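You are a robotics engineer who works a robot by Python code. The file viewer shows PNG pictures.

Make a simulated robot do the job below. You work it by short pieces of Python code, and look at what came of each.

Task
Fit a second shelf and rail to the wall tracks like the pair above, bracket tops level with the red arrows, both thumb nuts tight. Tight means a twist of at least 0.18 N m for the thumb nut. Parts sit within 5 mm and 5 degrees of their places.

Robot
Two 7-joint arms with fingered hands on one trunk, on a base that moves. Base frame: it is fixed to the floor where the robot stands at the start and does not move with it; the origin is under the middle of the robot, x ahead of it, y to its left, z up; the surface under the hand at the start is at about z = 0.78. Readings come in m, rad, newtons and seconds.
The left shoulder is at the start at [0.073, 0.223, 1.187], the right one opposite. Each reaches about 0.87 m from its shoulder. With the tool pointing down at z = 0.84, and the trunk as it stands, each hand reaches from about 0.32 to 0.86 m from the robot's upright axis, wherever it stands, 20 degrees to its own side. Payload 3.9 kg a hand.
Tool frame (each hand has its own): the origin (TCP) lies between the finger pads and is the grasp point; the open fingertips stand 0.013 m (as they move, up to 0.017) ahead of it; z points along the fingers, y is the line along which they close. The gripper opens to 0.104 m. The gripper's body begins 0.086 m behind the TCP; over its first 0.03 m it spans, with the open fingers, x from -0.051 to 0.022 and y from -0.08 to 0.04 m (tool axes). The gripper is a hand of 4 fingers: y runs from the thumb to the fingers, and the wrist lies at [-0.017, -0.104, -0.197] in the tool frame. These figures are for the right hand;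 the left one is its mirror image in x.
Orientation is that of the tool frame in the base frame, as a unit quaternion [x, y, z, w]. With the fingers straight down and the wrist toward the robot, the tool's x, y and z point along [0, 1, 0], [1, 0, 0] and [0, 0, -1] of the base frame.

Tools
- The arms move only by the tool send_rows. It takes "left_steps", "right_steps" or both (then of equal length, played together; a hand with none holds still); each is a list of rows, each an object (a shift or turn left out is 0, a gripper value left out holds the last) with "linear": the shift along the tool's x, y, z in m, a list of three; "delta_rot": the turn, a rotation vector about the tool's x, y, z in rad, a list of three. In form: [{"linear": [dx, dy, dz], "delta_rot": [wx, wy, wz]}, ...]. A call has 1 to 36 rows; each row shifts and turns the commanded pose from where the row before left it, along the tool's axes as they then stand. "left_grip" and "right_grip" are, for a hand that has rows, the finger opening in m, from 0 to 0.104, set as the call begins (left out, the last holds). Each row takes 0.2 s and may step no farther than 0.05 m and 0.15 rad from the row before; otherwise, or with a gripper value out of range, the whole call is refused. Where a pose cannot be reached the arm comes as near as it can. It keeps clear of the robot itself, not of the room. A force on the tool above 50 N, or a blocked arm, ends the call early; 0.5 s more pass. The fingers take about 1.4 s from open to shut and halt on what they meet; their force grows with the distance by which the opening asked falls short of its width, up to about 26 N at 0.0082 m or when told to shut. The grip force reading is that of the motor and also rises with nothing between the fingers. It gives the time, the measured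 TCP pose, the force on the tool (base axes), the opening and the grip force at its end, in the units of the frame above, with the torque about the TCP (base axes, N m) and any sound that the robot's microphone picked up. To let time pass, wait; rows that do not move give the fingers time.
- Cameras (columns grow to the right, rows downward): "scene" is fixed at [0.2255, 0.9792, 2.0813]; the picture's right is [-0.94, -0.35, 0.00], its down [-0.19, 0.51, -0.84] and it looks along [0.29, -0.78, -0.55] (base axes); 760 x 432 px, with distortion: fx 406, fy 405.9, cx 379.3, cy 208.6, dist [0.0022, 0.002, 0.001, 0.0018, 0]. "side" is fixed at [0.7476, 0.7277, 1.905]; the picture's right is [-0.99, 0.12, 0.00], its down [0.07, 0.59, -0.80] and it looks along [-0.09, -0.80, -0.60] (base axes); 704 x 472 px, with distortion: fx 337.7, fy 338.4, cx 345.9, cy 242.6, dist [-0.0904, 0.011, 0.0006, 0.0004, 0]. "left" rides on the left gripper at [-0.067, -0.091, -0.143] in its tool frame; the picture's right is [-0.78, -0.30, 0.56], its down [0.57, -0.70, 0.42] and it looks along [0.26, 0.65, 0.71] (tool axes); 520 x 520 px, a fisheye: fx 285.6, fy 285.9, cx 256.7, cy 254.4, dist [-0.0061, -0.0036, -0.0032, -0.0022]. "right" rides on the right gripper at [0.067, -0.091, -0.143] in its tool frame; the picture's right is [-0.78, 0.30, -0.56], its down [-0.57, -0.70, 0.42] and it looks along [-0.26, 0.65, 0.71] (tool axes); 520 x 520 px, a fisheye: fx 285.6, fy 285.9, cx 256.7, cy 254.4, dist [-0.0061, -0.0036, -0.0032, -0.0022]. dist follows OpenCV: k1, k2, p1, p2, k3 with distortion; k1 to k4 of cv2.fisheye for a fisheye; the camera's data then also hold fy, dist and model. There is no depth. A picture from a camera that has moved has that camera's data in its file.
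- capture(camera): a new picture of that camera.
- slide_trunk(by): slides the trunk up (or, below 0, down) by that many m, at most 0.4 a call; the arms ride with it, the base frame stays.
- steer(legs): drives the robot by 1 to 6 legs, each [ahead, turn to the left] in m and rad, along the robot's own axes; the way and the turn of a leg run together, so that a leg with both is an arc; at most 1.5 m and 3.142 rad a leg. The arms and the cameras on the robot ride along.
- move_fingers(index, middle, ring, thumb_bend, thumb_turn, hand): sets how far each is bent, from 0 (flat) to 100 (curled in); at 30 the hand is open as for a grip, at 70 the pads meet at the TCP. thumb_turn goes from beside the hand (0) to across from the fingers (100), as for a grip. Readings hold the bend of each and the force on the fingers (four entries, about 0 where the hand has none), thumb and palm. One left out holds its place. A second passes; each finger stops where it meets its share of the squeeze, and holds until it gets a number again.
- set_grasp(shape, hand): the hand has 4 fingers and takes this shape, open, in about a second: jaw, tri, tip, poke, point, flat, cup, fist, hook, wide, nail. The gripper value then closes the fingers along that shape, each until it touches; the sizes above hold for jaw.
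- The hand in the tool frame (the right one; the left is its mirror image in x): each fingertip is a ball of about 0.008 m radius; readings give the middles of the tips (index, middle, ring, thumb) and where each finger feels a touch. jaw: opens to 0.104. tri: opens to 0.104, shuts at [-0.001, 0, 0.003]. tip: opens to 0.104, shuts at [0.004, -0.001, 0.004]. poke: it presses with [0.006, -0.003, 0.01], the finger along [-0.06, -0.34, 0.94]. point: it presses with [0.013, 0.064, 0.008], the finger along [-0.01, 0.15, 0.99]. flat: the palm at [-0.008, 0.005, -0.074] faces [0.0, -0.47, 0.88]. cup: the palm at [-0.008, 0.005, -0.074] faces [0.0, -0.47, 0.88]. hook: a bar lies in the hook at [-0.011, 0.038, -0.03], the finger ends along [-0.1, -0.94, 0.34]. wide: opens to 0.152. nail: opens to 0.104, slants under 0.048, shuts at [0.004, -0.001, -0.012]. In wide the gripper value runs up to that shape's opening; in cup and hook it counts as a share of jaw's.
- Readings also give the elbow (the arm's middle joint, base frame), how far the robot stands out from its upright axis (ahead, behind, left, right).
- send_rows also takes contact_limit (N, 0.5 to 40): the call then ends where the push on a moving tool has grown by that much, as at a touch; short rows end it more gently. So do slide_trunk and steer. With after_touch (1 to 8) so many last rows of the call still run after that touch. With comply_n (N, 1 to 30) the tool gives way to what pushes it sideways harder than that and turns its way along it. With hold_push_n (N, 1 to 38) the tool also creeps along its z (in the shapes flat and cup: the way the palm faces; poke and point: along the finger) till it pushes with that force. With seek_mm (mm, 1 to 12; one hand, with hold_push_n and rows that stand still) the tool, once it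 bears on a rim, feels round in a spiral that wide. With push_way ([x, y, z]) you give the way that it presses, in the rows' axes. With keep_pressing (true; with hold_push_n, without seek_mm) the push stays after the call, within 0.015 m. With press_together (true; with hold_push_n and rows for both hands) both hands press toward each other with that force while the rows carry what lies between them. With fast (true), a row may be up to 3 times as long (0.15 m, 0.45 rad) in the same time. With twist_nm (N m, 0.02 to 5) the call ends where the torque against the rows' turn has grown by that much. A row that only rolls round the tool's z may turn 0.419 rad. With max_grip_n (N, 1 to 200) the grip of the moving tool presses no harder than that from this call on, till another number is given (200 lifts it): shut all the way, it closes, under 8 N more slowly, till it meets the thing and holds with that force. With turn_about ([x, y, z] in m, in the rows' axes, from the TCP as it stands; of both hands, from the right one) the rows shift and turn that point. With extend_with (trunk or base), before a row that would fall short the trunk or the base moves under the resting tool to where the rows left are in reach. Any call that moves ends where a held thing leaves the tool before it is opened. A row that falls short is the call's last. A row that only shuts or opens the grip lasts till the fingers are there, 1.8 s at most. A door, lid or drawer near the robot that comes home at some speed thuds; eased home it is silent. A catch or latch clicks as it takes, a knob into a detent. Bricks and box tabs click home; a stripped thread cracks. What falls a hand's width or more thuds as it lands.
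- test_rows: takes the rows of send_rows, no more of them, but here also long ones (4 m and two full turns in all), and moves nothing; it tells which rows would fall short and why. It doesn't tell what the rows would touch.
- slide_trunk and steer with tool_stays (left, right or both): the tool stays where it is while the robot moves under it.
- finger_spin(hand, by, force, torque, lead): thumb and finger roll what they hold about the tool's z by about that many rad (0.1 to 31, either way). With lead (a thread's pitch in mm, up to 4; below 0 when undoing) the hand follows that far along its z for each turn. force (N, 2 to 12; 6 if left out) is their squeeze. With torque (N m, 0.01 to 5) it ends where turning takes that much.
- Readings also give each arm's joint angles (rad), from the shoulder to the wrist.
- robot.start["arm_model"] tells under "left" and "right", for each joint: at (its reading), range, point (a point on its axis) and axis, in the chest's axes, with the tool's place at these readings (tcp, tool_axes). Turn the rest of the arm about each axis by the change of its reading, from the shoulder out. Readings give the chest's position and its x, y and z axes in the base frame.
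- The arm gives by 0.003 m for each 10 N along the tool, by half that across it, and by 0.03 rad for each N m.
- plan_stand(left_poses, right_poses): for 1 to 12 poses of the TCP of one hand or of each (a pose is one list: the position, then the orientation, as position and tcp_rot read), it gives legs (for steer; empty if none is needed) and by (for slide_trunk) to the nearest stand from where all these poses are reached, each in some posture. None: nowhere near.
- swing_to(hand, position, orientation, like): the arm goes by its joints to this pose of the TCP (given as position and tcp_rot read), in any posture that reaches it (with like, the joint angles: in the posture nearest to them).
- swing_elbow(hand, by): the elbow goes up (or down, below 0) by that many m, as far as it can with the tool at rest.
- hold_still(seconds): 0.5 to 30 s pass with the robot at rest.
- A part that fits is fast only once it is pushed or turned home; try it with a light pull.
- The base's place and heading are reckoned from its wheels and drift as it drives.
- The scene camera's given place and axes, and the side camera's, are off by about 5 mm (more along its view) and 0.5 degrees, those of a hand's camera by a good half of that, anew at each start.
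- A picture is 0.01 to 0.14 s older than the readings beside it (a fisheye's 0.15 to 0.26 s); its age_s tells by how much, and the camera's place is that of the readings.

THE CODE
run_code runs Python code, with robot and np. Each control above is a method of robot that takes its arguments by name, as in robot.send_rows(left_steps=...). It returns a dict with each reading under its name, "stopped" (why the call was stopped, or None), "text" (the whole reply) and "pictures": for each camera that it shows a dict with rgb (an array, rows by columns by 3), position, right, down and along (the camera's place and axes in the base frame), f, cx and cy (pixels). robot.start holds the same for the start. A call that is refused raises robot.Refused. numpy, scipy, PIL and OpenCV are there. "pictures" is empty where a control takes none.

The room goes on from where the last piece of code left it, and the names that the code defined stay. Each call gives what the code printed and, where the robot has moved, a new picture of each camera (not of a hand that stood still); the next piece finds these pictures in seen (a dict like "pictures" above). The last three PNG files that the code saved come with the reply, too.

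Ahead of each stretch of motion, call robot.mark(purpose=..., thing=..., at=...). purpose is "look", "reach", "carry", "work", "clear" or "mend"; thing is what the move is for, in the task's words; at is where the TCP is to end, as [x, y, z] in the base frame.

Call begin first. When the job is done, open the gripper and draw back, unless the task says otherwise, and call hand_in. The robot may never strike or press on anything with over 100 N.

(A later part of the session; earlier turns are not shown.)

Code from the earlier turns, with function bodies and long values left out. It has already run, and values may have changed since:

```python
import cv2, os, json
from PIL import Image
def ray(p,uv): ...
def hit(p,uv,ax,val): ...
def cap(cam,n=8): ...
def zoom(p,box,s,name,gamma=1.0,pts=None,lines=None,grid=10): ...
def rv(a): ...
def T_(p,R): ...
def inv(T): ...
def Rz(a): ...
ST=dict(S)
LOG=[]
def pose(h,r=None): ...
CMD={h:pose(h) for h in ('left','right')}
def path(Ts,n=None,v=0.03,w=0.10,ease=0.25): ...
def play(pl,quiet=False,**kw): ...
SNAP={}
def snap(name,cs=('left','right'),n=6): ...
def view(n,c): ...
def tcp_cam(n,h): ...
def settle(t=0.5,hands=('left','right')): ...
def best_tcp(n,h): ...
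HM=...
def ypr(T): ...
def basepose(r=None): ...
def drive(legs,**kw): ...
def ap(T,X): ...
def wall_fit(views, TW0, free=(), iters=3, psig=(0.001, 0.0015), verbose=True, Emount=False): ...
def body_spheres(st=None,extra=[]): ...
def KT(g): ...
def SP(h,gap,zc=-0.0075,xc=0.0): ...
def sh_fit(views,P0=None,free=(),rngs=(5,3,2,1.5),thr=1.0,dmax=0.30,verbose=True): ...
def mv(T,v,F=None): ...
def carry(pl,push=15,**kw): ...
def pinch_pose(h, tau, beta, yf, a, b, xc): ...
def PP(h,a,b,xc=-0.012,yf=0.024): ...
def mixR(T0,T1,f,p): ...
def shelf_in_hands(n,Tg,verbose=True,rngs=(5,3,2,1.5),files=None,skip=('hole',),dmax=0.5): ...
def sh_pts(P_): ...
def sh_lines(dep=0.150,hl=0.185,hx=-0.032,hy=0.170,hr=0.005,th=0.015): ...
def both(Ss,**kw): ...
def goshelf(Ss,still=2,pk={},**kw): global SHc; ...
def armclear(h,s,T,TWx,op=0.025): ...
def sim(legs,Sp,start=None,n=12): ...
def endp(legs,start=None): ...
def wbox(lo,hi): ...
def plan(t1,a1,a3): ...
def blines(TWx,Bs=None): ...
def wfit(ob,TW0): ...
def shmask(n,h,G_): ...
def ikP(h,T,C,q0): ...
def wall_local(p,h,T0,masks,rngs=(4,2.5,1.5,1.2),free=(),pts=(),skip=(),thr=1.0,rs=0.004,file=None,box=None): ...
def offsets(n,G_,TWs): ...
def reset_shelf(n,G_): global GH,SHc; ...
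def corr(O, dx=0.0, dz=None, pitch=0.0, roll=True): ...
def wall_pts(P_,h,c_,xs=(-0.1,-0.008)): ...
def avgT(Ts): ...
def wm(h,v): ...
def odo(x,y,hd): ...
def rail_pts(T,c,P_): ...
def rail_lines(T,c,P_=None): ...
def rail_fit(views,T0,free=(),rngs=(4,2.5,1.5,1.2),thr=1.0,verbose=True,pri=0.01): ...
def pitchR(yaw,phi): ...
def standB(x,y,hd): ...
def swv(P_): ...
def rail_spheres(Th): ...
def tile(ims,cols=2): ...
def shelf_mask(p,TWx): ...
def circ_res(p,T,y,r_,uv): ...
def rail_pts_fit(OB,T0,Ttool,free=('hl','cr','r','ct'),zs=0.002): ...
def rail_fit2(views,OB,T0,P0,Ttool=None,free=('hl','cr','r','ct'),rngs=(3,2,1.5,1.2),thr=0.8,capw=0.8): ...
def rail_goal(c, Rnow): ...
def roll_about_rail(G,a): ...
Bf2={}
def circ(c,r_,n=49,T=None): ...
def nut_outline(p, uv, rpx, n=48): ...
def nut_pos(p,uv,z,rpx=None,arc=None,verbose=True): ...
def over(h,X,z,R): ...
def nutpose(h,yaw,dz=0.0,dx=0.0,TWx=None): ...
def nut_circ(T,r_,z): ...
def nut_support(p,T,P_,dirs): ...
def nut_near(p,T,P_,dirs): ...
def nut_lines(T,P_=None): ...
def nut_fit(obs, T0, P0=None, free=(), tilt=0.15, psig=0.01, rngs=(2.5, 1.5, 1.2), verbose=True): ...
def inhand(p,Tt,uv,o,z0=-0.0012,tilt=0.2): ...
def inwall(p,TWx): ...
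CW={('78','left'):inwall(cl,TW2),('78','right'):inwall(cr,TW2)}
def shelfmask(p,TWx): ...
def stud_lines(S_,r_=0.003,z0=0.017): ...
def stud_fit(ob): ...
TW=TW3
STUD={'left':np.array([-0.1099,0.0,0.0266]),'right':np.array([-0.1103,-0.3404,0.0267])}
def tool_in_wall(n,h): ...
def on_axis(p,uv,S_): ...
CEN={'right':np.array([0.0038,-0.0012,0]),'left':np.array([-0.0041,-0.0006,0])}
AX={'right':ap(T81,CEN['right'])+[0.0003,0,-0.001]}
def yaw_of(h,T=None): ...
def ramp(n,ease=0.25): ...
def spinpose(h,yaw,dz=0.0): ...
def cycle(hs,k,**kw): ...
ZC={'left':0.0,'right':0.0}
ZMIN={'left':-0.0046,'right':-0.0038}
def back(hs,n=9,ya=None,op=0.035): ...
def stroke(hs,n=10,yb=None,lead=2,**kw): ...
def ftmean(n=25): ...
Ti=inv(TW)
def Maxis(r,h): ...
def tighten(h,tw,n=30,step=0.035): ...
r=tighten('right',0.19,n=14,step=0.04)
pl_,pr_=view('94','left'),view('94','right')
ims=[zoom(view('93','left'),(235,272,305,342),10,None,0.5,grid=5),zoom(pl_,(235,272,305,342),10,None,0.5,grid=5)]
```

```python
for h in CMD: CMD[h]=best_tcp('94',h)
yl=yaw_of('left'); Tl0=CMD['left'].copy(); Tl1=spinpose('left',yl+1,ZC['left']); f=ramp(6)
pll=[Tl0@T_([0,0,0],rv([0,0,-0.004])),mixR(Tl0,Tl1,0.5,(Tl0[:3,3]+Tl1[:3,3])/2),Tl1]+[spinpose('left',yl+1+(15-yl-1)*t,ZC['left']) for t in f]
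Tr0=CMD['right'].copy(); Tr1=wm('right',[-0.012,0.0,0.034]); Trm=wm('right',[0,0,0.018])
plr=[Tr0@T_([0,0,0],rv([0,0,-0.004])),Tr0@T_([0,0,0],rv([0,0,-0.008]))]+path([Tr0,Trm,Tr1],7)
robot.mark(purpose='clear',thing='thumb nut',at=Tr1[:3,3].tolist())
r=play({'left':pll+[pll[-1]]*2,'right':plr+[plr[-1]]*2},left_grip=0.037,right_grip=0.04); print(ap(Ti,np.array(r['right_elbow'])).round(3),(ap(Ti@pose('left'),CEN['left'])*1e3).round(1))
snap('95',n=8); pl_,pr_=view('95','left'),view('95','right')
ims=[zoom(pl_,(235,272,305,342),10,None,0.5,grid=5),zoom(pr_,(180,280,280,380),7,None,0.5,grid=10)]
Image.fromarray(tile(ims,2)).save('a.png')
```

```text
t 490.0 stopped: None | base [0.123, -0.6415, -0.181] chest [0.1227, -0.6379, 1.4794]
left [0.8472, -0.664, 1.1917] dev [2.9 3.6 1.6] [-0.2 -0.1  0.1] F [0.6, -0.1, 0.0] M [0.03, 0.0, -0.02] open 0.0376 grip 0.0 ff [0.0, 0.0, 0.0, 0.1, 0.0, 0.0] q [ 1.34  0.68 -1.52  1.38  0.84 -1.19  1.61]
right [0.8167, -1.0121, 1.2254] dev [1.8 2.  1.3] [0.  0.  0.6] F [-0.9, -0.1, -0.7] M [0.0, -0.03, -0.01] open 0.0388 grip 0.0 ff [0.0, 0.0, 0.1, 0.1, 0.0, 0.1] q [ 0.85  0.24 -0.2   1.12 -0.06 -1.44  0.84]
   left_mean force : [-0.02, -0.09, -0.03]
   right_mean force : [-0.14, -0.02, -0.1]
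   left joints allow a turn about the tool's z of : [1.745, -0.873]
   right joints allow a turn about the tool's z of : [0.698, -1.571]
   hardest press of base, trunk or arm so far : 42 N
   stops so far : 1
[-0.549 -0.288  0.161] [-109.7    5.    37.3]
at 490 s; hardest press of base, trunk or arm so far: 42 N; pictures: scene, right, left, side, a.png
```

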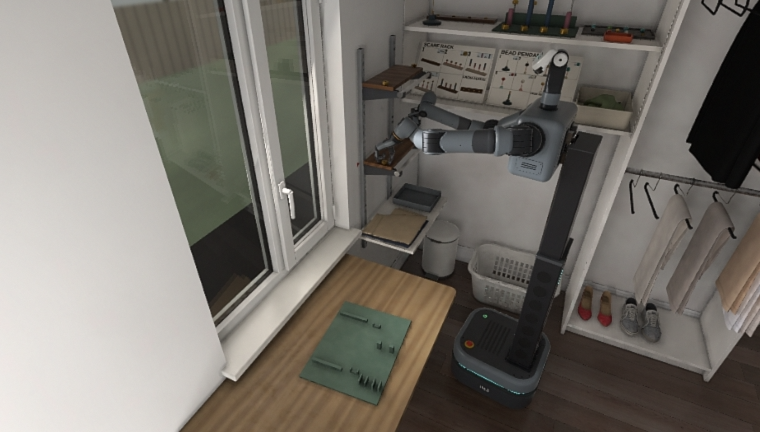

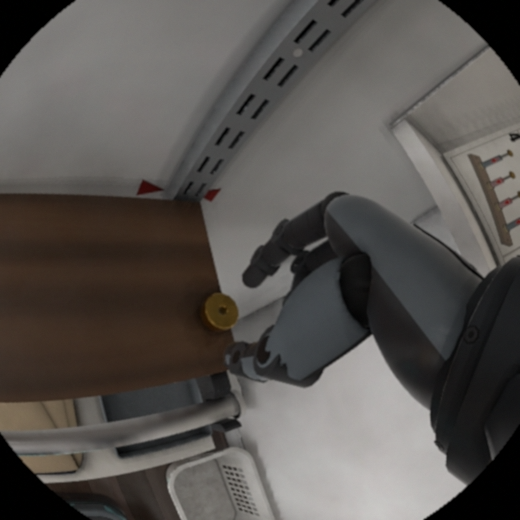

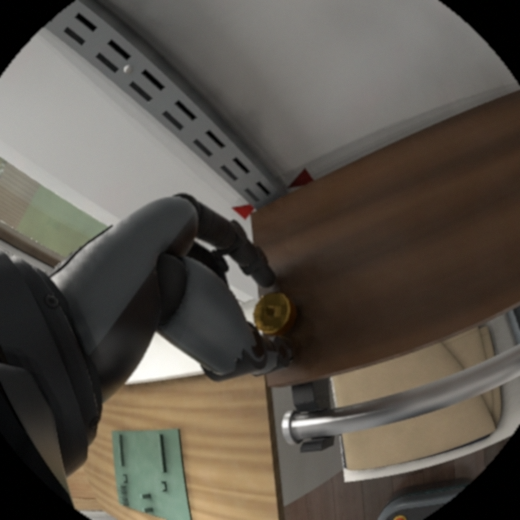

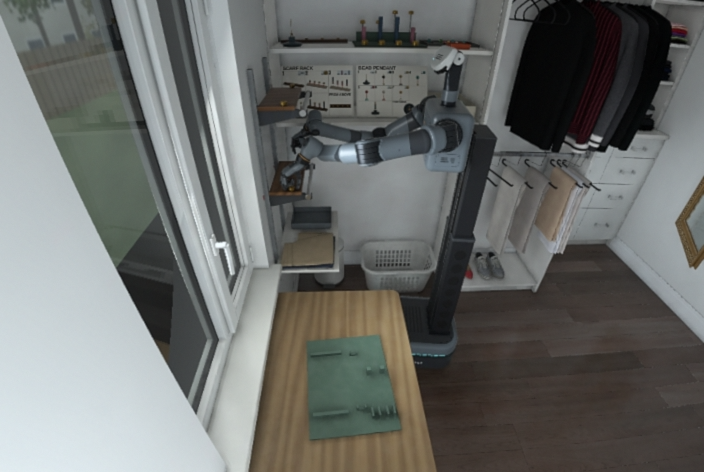

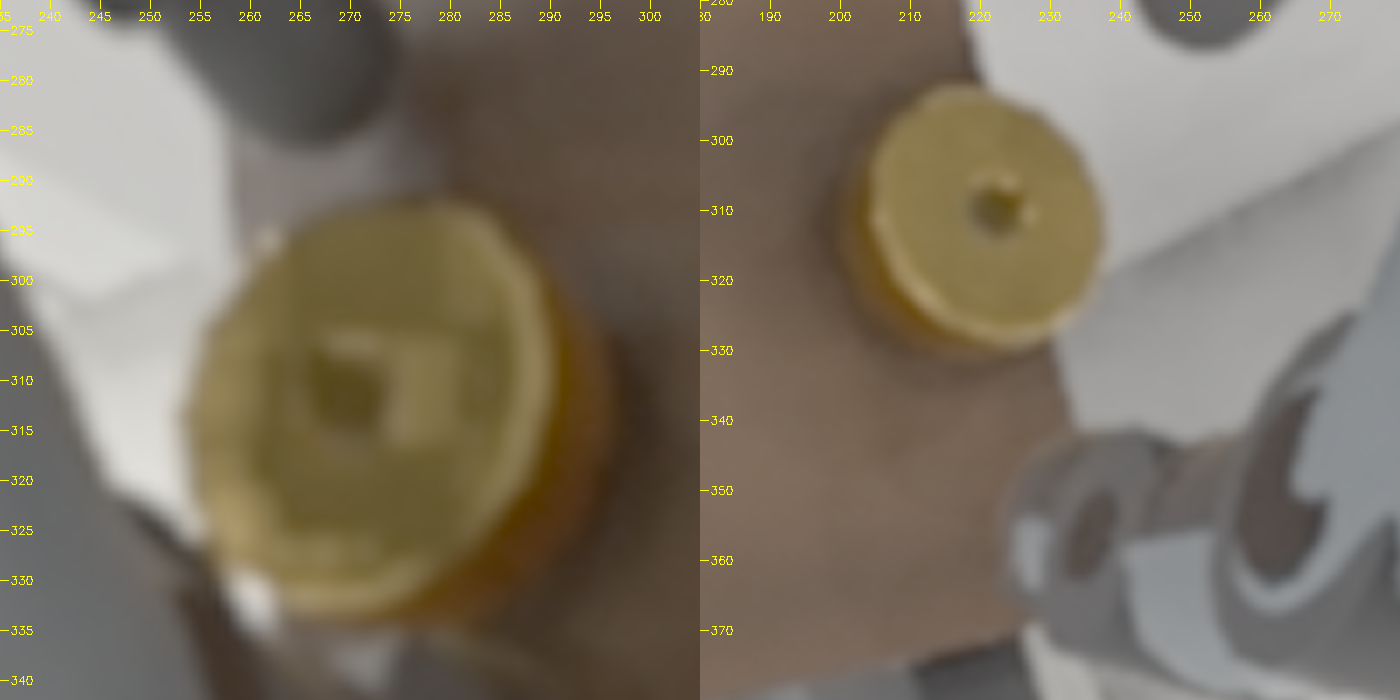

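```python
CMD['left']=best_tcp('95','left'); CMD['right']=best_tcp('95','right'); Tc=tcp_cam('95','left'); print((ap(Ti@CMD['left'],CEN['left'])*1e3).round(1))
def tool_hit(p,Tc,uv,z):
    o_,d_=ray(p,uv); Q=inv(Tc); oo=ap(Q,o_); dd=Q[:3,:3]@d_; return oo+dd*(z-oo[2])/dd[2]
dz=(Ti@CMD['left'])[2,3]-0.0356
dv=tool_hit(pl_,Tc,(269.7,311),0.0005+dz)-tool_hit(pl_,Tc,(265.3,309.2),0.0005); print(dv*1e3)
T1=CMD['left']@T_(dv,np.eye(3))
robot.mark(purpose='work',thing='thumb nut',at=T1[:3,3].tolist())
r=play({'left':[T1,T1]},quiet=True)
r=play({'left':[T1]},left_grip=0.0,max_grip_n=20); print(r.get('left_touch'))
snap('96',('left',),n=8); ims=[zoom(view('96','left'),(235,272,305,342),9,None,0.5,grid=5)]
if min(r['left_finger forces'][0],r['left_finger forces'][4])>9 and np.linalg.norm(r['left_wrist_force'])<5:
    r=tighten('left',0.28,n=12,step=0.04)
    snap('97',('left',),n=8); ims+=[zoom(view('97','left'),(235,272,305,342),9,None,0.5,grid=5)]
Image.fromarray(tile(ims,2)).save('a.png')
```

```text
[-109.5    4.4   36.4]
[-2.0435 -2.4262  0.824 ]
t 492.8 stopped: None | base [0.123, -0.6415, -0.181] chest [0.1228, -0.6388, 1.4807]
left [0.8453, -0.6696, 1.1889] dev [-0.2 -2.5 -1.1] [ 0.  -0.  -0.1] F [0.4, -0.9, 0.3] M [0.02, -0.05, 0.08] open 0.021 grip 19.9 ff [18.9, 0.1, 0.0, 0.0, 17.3, 0.0] q [ 1.34  0.67 -1.52  1.39  0.84 -1.2   1.62]
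   left_mean force : [0.75, -0.62, -0.05]
   left_touch : [[-0.0075, 0.0125, 0.0046], None, None, [-0.0011, -0.0151, 0.0022]]
   right_mean force : [0.06, -0.06, 0.01]
   left joints allow a turn about the tool's z of : [1.745, -0.873]
   hardest press of base, trunk or arm so far : 42 N
   stops so far : 1
[[-0.0075, 0.0125, 0.0046], None, None, [-0.0011, -0.0151, 0.0022]]
496.5 stopped in row 10 (left hand): the torque grew by the amount asked; the commanded pose is now the measured one | turned 19.4 F [1.5, -0.1, -0.3] M [0.04, -0.06, 0.32] Maxis 0.314 ff [20.0, 0.0, 0.0, 0.1, 18.9, 0.0] grip 19.9 open 0.0212 [[-0.0076, 0.0127, 0.0038], None, None, [-0.0007, -0.0143, 0.0024]] [[-0.0083, 0.0175, 0.0036], [-0.0001, -0.0189, 0.0018]] {}
at 496 s; hardest press of base, trunk or arm so far: 42 N; pictures: scene, left, side, a.png
```

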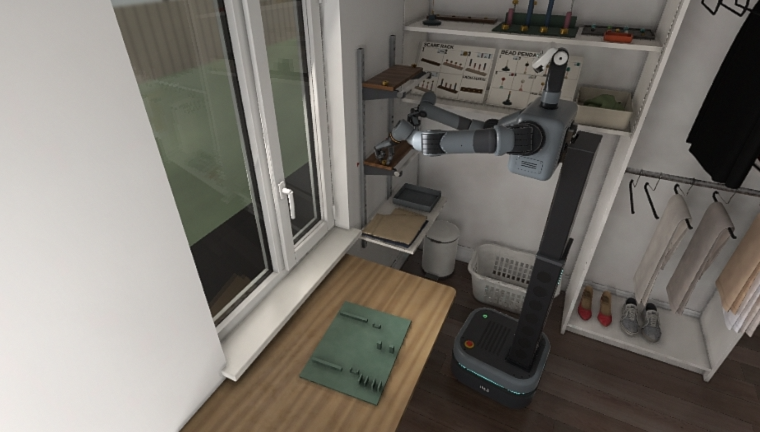

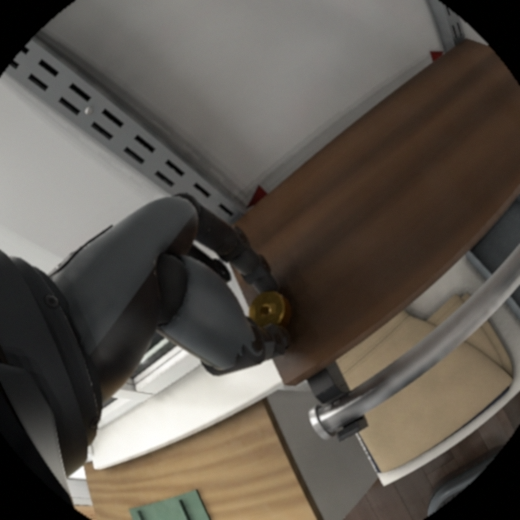

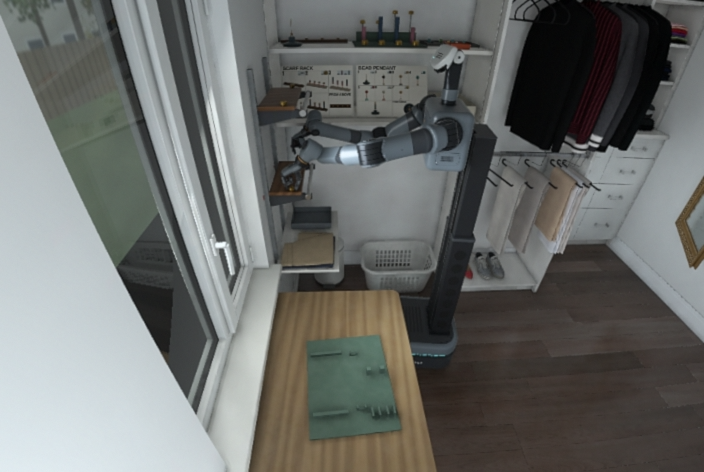

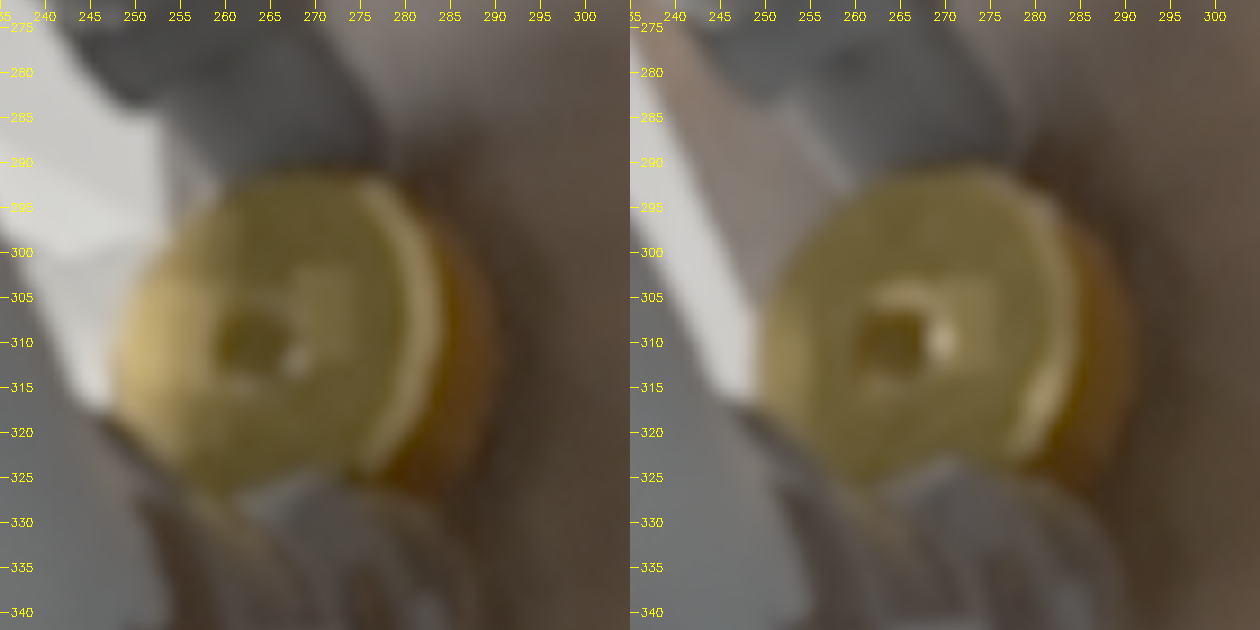

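```python
CMD['left']=best_tcp('97','left'); Tl0=CMD['left'].copy(); Tl1=wm('left',[-0.012,0,0.034]); Tlm=wm('left',[0,0,0.018])
pll=[Tl0@T_([0,0,0],rv([0,0,-0.004])),Tl0@T_([0,0,0],rv([0,0,-0.008]))]+path([Tl0,Tlm,Tl1],5)
robot.mark(purpose='clear',thing='thumb nut',at=Tl1[:3,3].tolist())
r=play({'left':pll},left_grip=0.042)
B=basepose(); Bi=inv(B); Sp=body_spheres(ST); legs=[[-0.2,0.0]]; e,c=sim(legs,Sp); print(c[:10])
if r['stopped'] is None and max(r['left_finger forces'])<1 and c[0][1][0]>0.012:
    robot.mark(purpose='clear',thing='shelf',at=(T_([e[0],e[1],0],Rz(e[2]))@Bi@CMD['left'])[:3,3].tolist())
    r=drive(legs); settle(0.5)
snap('98',n=12); pl_,pr_=view('98','left'),view('98','right')
a=zoom(pl_,(180,0,520,300),2.8,None,0.7,grid=40); b=zoom(pr_,(0,0,340,300),2.8,None,0.7,grid=40)
Image.fromarray(tile([a,b])).save('a.png')
```

```text
t 498.9 stopped: None | base [0.123, -0.6415, -0.181] chest [0.1223, -0.6371, 1.4849]
left [0.8351, -0.6689, 1.2232] dev [ 0.4 -2.  -0.1] [ 0.  -0.1  0.4] F [-0.4, -0.1, 0.0] M [0.05, 0.0, 0.06] open 0.0432 grip 0.0 ff [0.0, 0.0, 0.0, 0.0, 0.0, 0.0] q [ 1.35  0.82 -1.48  1.54  0.89 -1.03  1.31]
   left joints allow a turn about the tool's z of : [1.571, -1.396]
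   hardest press of base, trunk or arm so far : 42 N
   stops so far : 1
[('studL', (0.029, 'left hand', 0, 0)), ('studR', (0.031, 'right hand', 0, 0)), ('upL2', (0.033, 'left wrist', 0, 0)), ('upR2', (0.038, 'right wrist', 0, 0)), ('shelf2', (0.038, 'left hand', 0, 2)), ('upper', (0.043, 'right wrist', 0, 0)), ('brL', (0.054, 'left hand', 0, 5)), ('rail2', (0.054, 'left hand', 0, 5)), ('brR', (0.056, 'right hand', 0, 0)), ('trackL', (0.083, 'left hand', 0, 0))]
t 500.6 stopped: None | base [-0.075, -0.5991, -0.177] chest [-0.073, -0.6026, 1.4849]
left [0.6401, -0.6315, 1.2206] dev [ 3.3 -9.8 -2.7] [0.2 0.1 0.5] F [-0.4, -0.3, -0.3] M [0.01, 0.02, -0.01] open 0.0432 grip 0.1 ff [0.0, 0.0, 0.1, 0.0, 0.1, 0.0] q [ 1.35  0.81 -1.48  1.53  0.89 -1.03  1.3 ]
right [0.6211, -0.9737, 1.2213] dev [ 1.3 -6.5 -3.2] [ 0.2 -0.1  0.1] F [0.2, 0.1, -0.7] M [-0.04, 0.05, -0.03] open 0.0388 grip 0.0 ff [0.1, 0.0, 0.0, 0.1, 0.0, 0.0] q [ 0.84  0.23 -0.2   1.1  -0.06 -1.42  0.85]
   hardest press of base, trunk or arm so far : 42 N
   stops so far : 1
settled t 501.1 {'left': ([-0.38, -0.21, 0.11], [0.01, 0.02, 0.03], 0.0432, [0.1, 0.1, 0.0, 0.0, 0.0, 0.0]), 'right': ([0.27, -0.02, 0.25], [-0.01, 0.02, 0.02], 0.0388, [0.0, 0.0, 0.0, 0.0, 0.0, 0.1])}
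at 501 s; hardest press of base, trunk or arm so far: 42 N; pictures: scene, right, left, side, a.png
```

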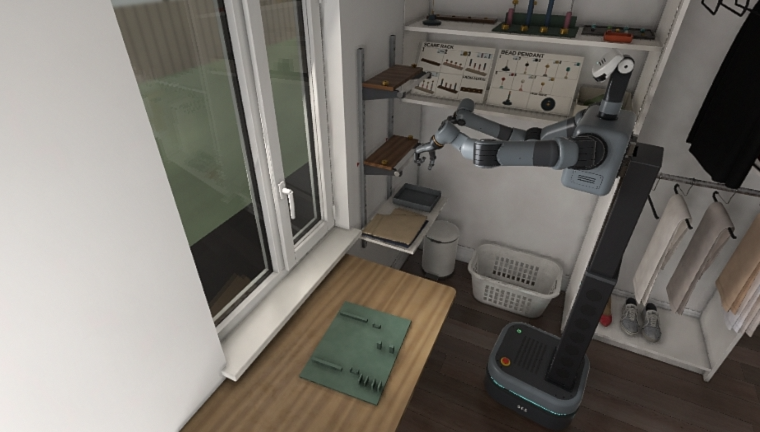

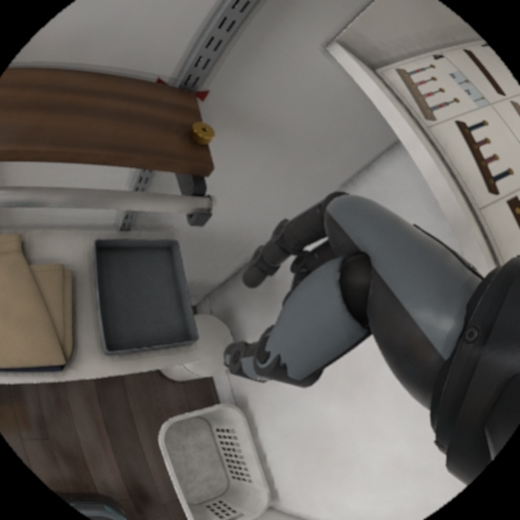

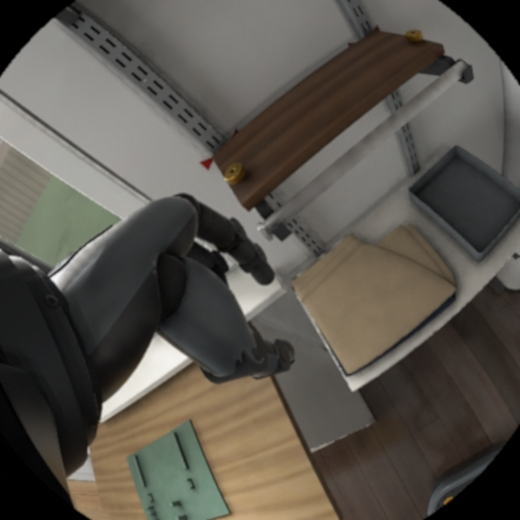

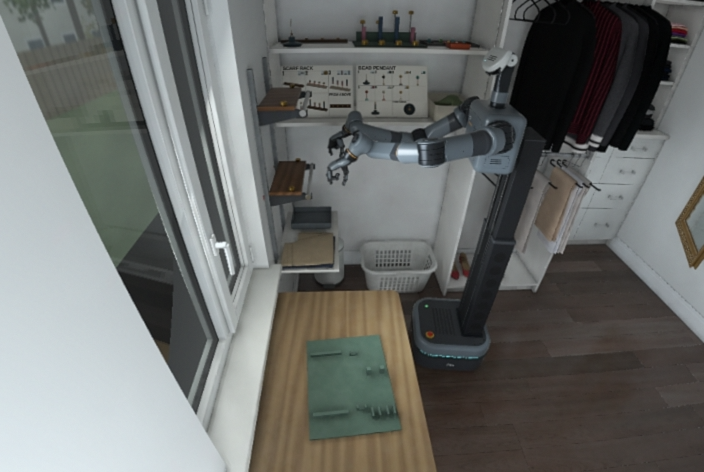

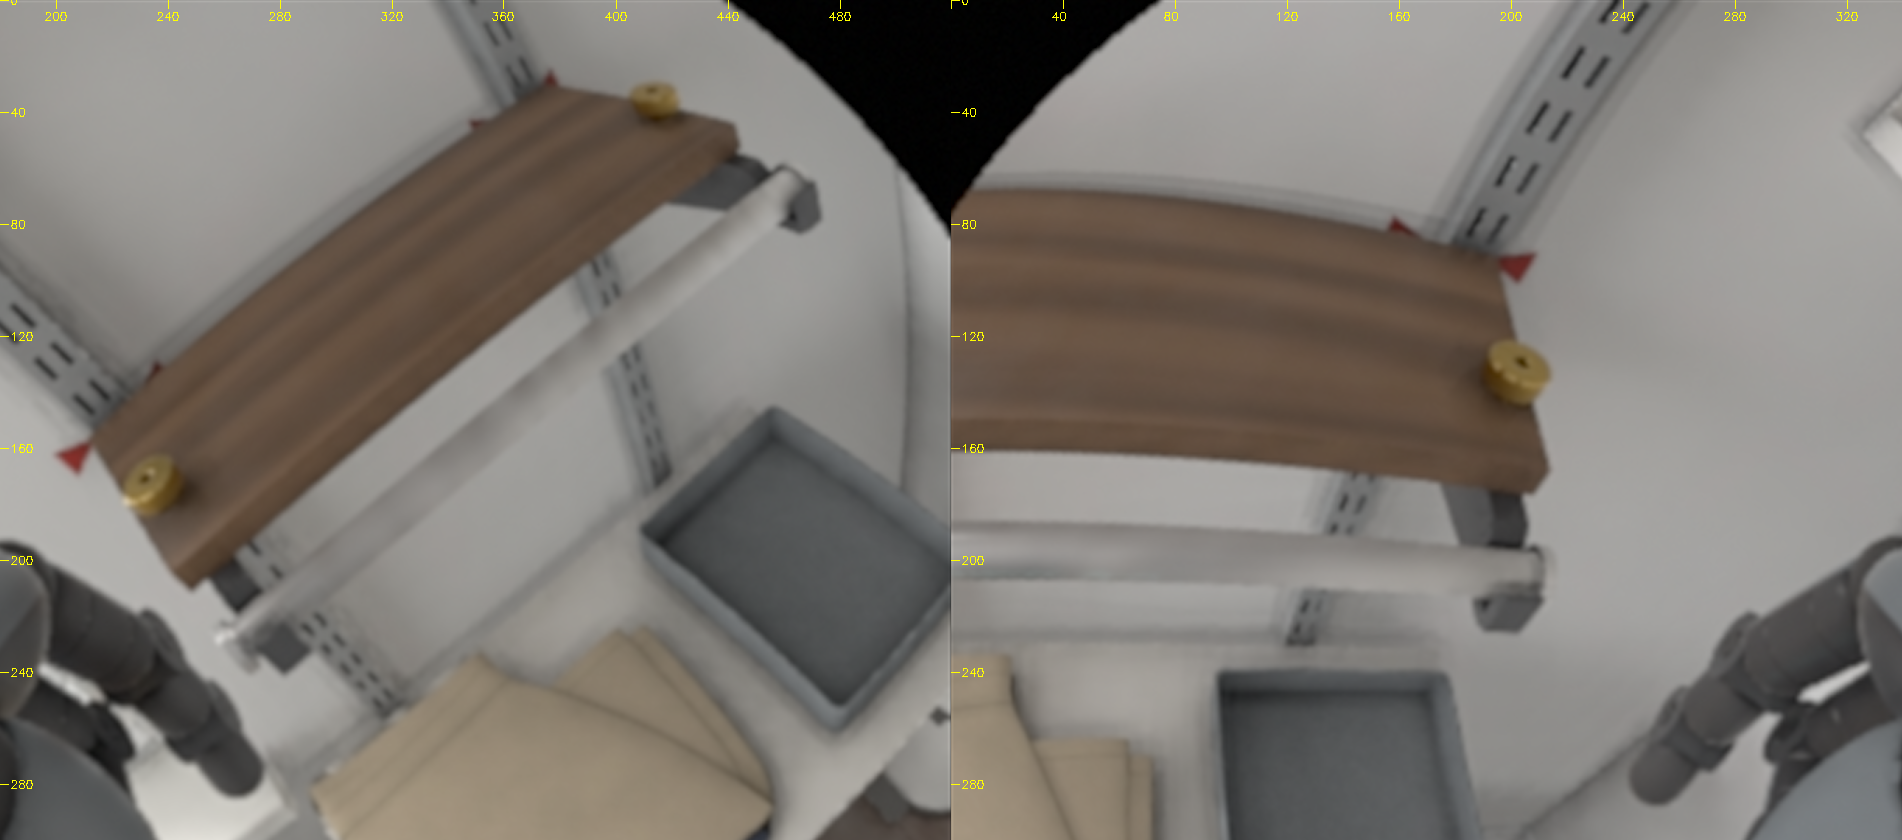

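```python
TWa=wfit([(pl_,[-0.11,0,0.034],(232,171.3)),(pl_,[-0.11,-0.3404,0.034],(413,32.3)),(pr_,[-0.11,-0.3404,0.034],(203.5,129))],TW)
TWf,_,(cl,cr),det=wall_fit([(pl_,[HM['left'],shelfmask(pl_,TWa)]),(pr_,[HM['right'],shelfmask(pr_,TWa)])],TWa,iters=4)
wl,wr=inwall(cl,TWf),inwall(cr,TWf)
print('nut tops',on_axis(wl,(232,171.3),STUD['left']),on_axis(wl,(413,32.3),STUD['right']),on_axis(wr,(203.5,129),STUD['right']))
def red_blobs(p):
    im=p['rgbf']; m=((im[...,0]>1.6*im[...,1])&(im[...,0]>1.6*im[...,2])&(im[...,0]>60)).astype(np.uint8); n,lab,stt,cen=cv2.connectedComponentsWithStats(m); return [(cen[i],stt[i,4]) for i in range(1,n) if stt[i,4]>25]
for nm,p in (('78 L',CW['78','left']),('98 L',wl),('98 R',wr),('95 L',None),('64 R',None)):
    if p is None: continue
    print(nm,[((hit(p,c,0,0.0195)*1e3).round(1).tolist(),int(a)) for c,a in red_blobs(p) if abs(hit(p,c,0,0.0195)[2])<0.05])
print('bracket tops',{k:(ap(Bf2[k],np.array([[0,0,0],[-0.16,0,0]]))[:,2]*1e3).round(1).tolist() for k in Bf2})
sc=cap('scene',8); sd=cap('side',8); s0=SNAP['0'] if 'scene' in SNAP['0'] else robot.start['pictures']
L=blines(TWf)
a=zoom(s0['side'],(235,10,515,320),3,None,0.7,grid=0); b=zoom(sd,(235,10,515,320),3,None,0.7,grid=0); Image.fromarray(tile([a,b])).save('a.png')
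a=zoom(s0['scene'],(330,0,760,400),2.2,None,0.7,grid=0); b=zoom(sc,(330,0,760,400),2.2,None,0.7,grid=0); Image.fromarray(tile([a,b])).save('b.png')
a=zoom(sd,(250,80,320,130),12,None,0.6,grid=0); b=zoom(sd,(258,155,328,205),12,None,0.6,grid=0); Image.fromarray(tile([a,b])).save('c.png')
```

```text
[-6.   6.1  0.6 -0.5] [-0.6  0.4 -1.  -0.7  0.9  0.7 -0.5]
wall [ 0.9541 -0.6741  1.1535] -2.74 {}
  L20 R2 rms 0.28 [-0.3  0.6  0.2  2.6 -1.9 -1.3]
  L0 R6 rms 0.13 [ 0.6 -0.2  0.3 -0.   0.4  0.4]
nut tops (np.float64(33.5), array([ 0.5, -0.5])) (np.float64(33.9), array([ 0.3, -0.1])) (np.float64(35.0), array([1.2, 0.8]))
78 L [([19.5, 33.5, 2.9], 70)]
98 L [([19.5, 33.6, 3.2], 63)]
98 R [([19.5, -375.9, 3.4], 53)]
bracket tops {'L': [2.1, 1.8], 'R': [1.7, 1.4]}
at 501 s; hardest press of base, trunk or arm so far: 42 N; pictures: a.png, b.png, c.png
```

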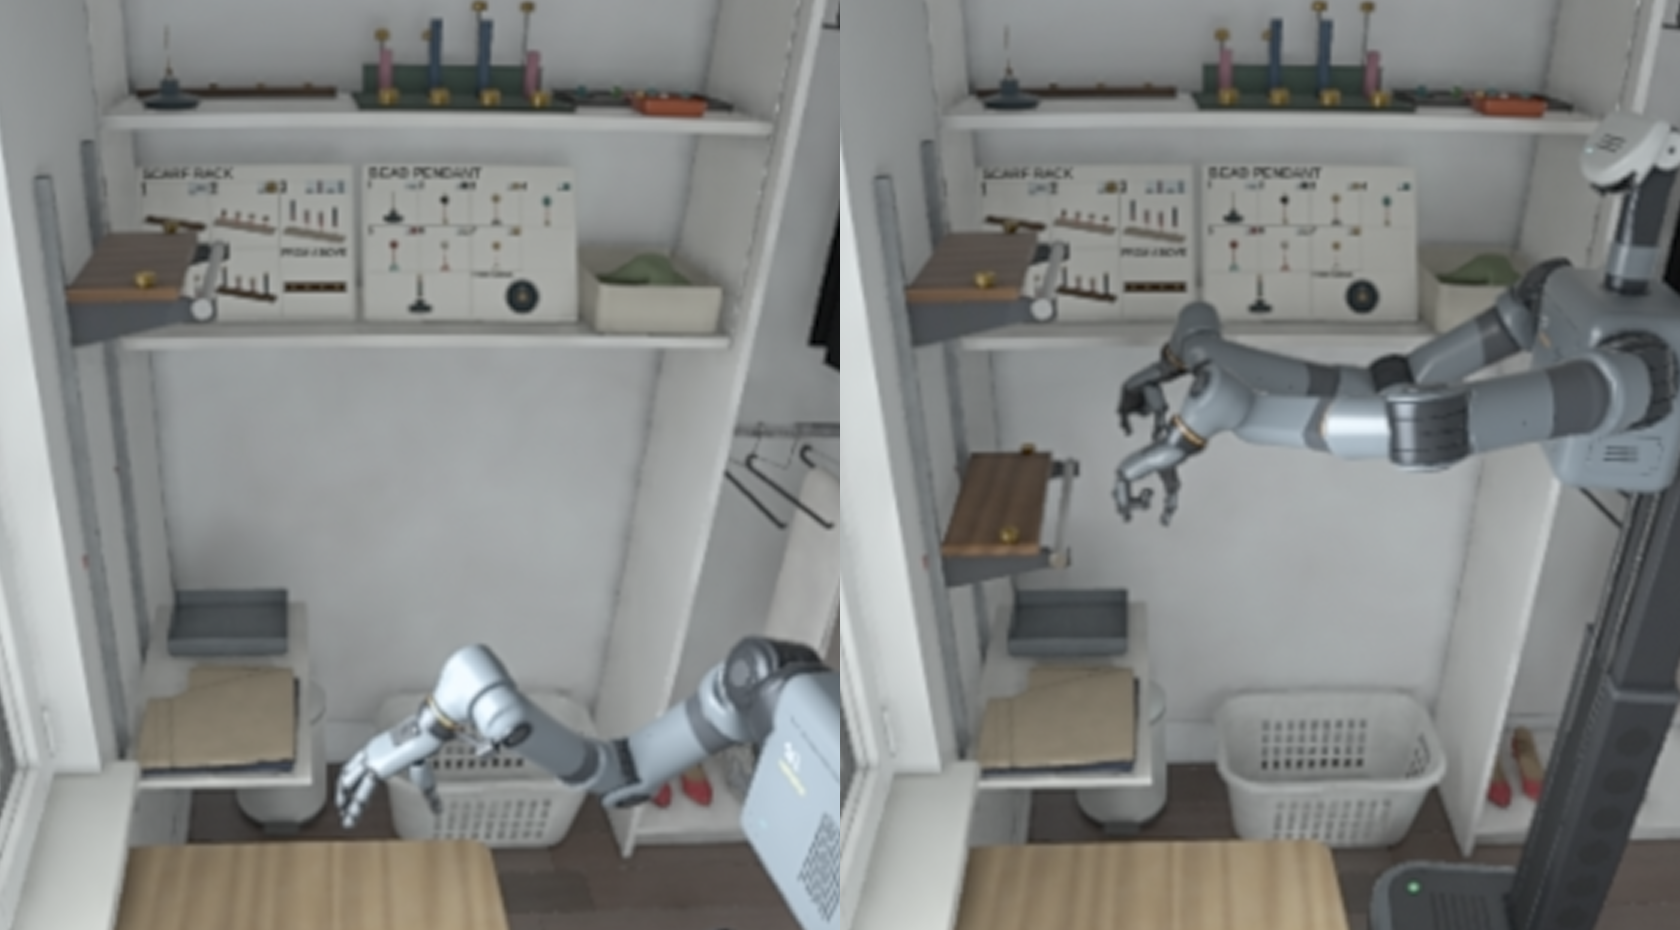

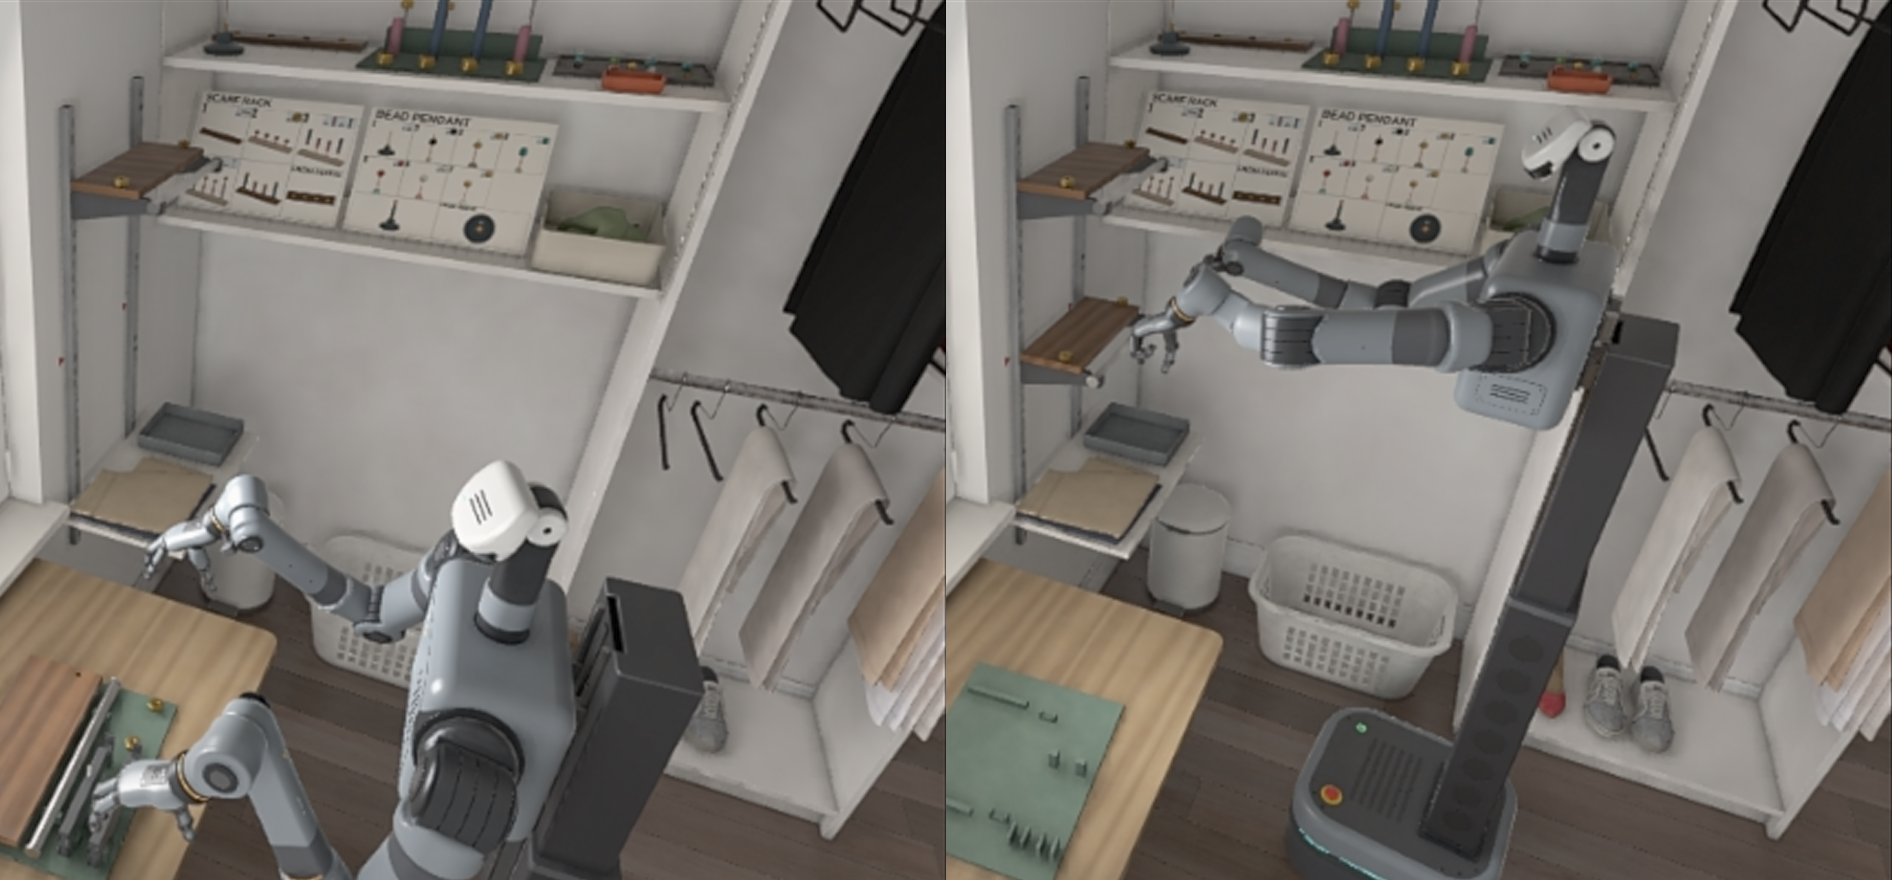

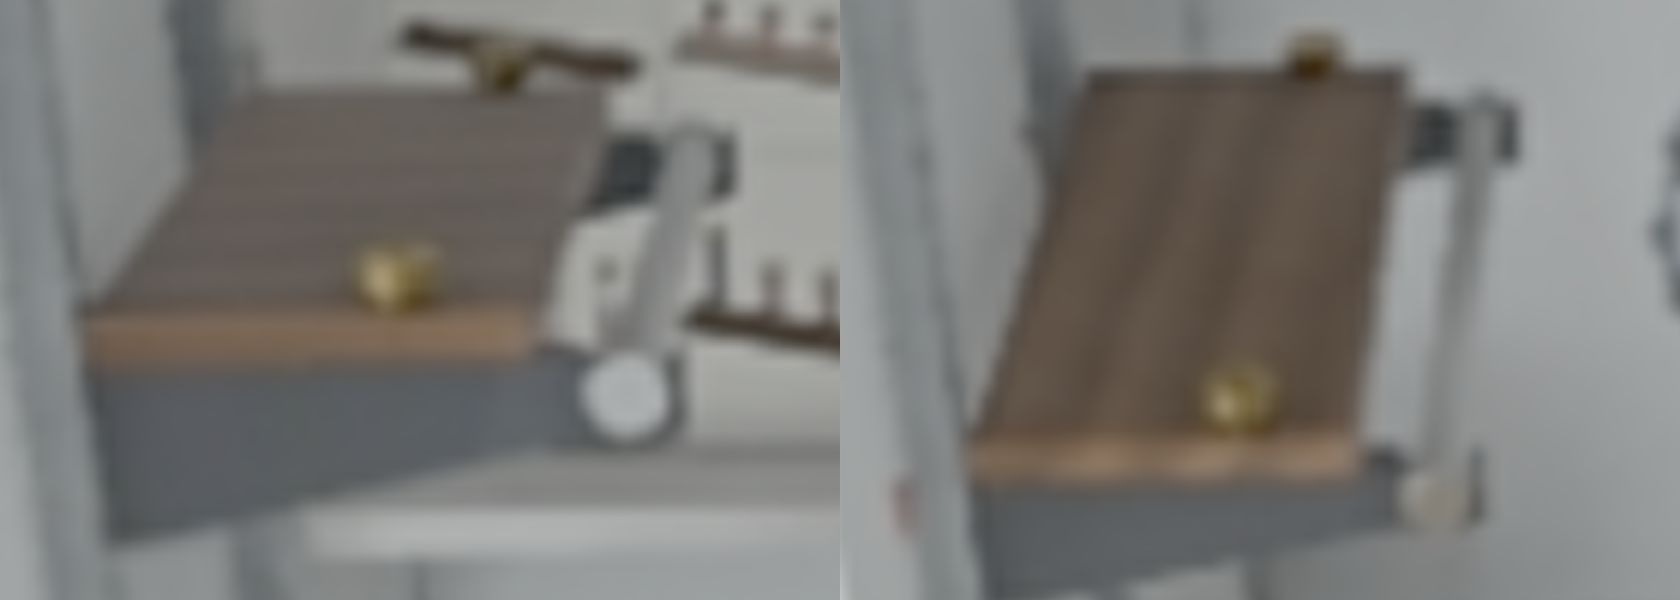

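Request:
hand_in()

```text
Handed in.
```

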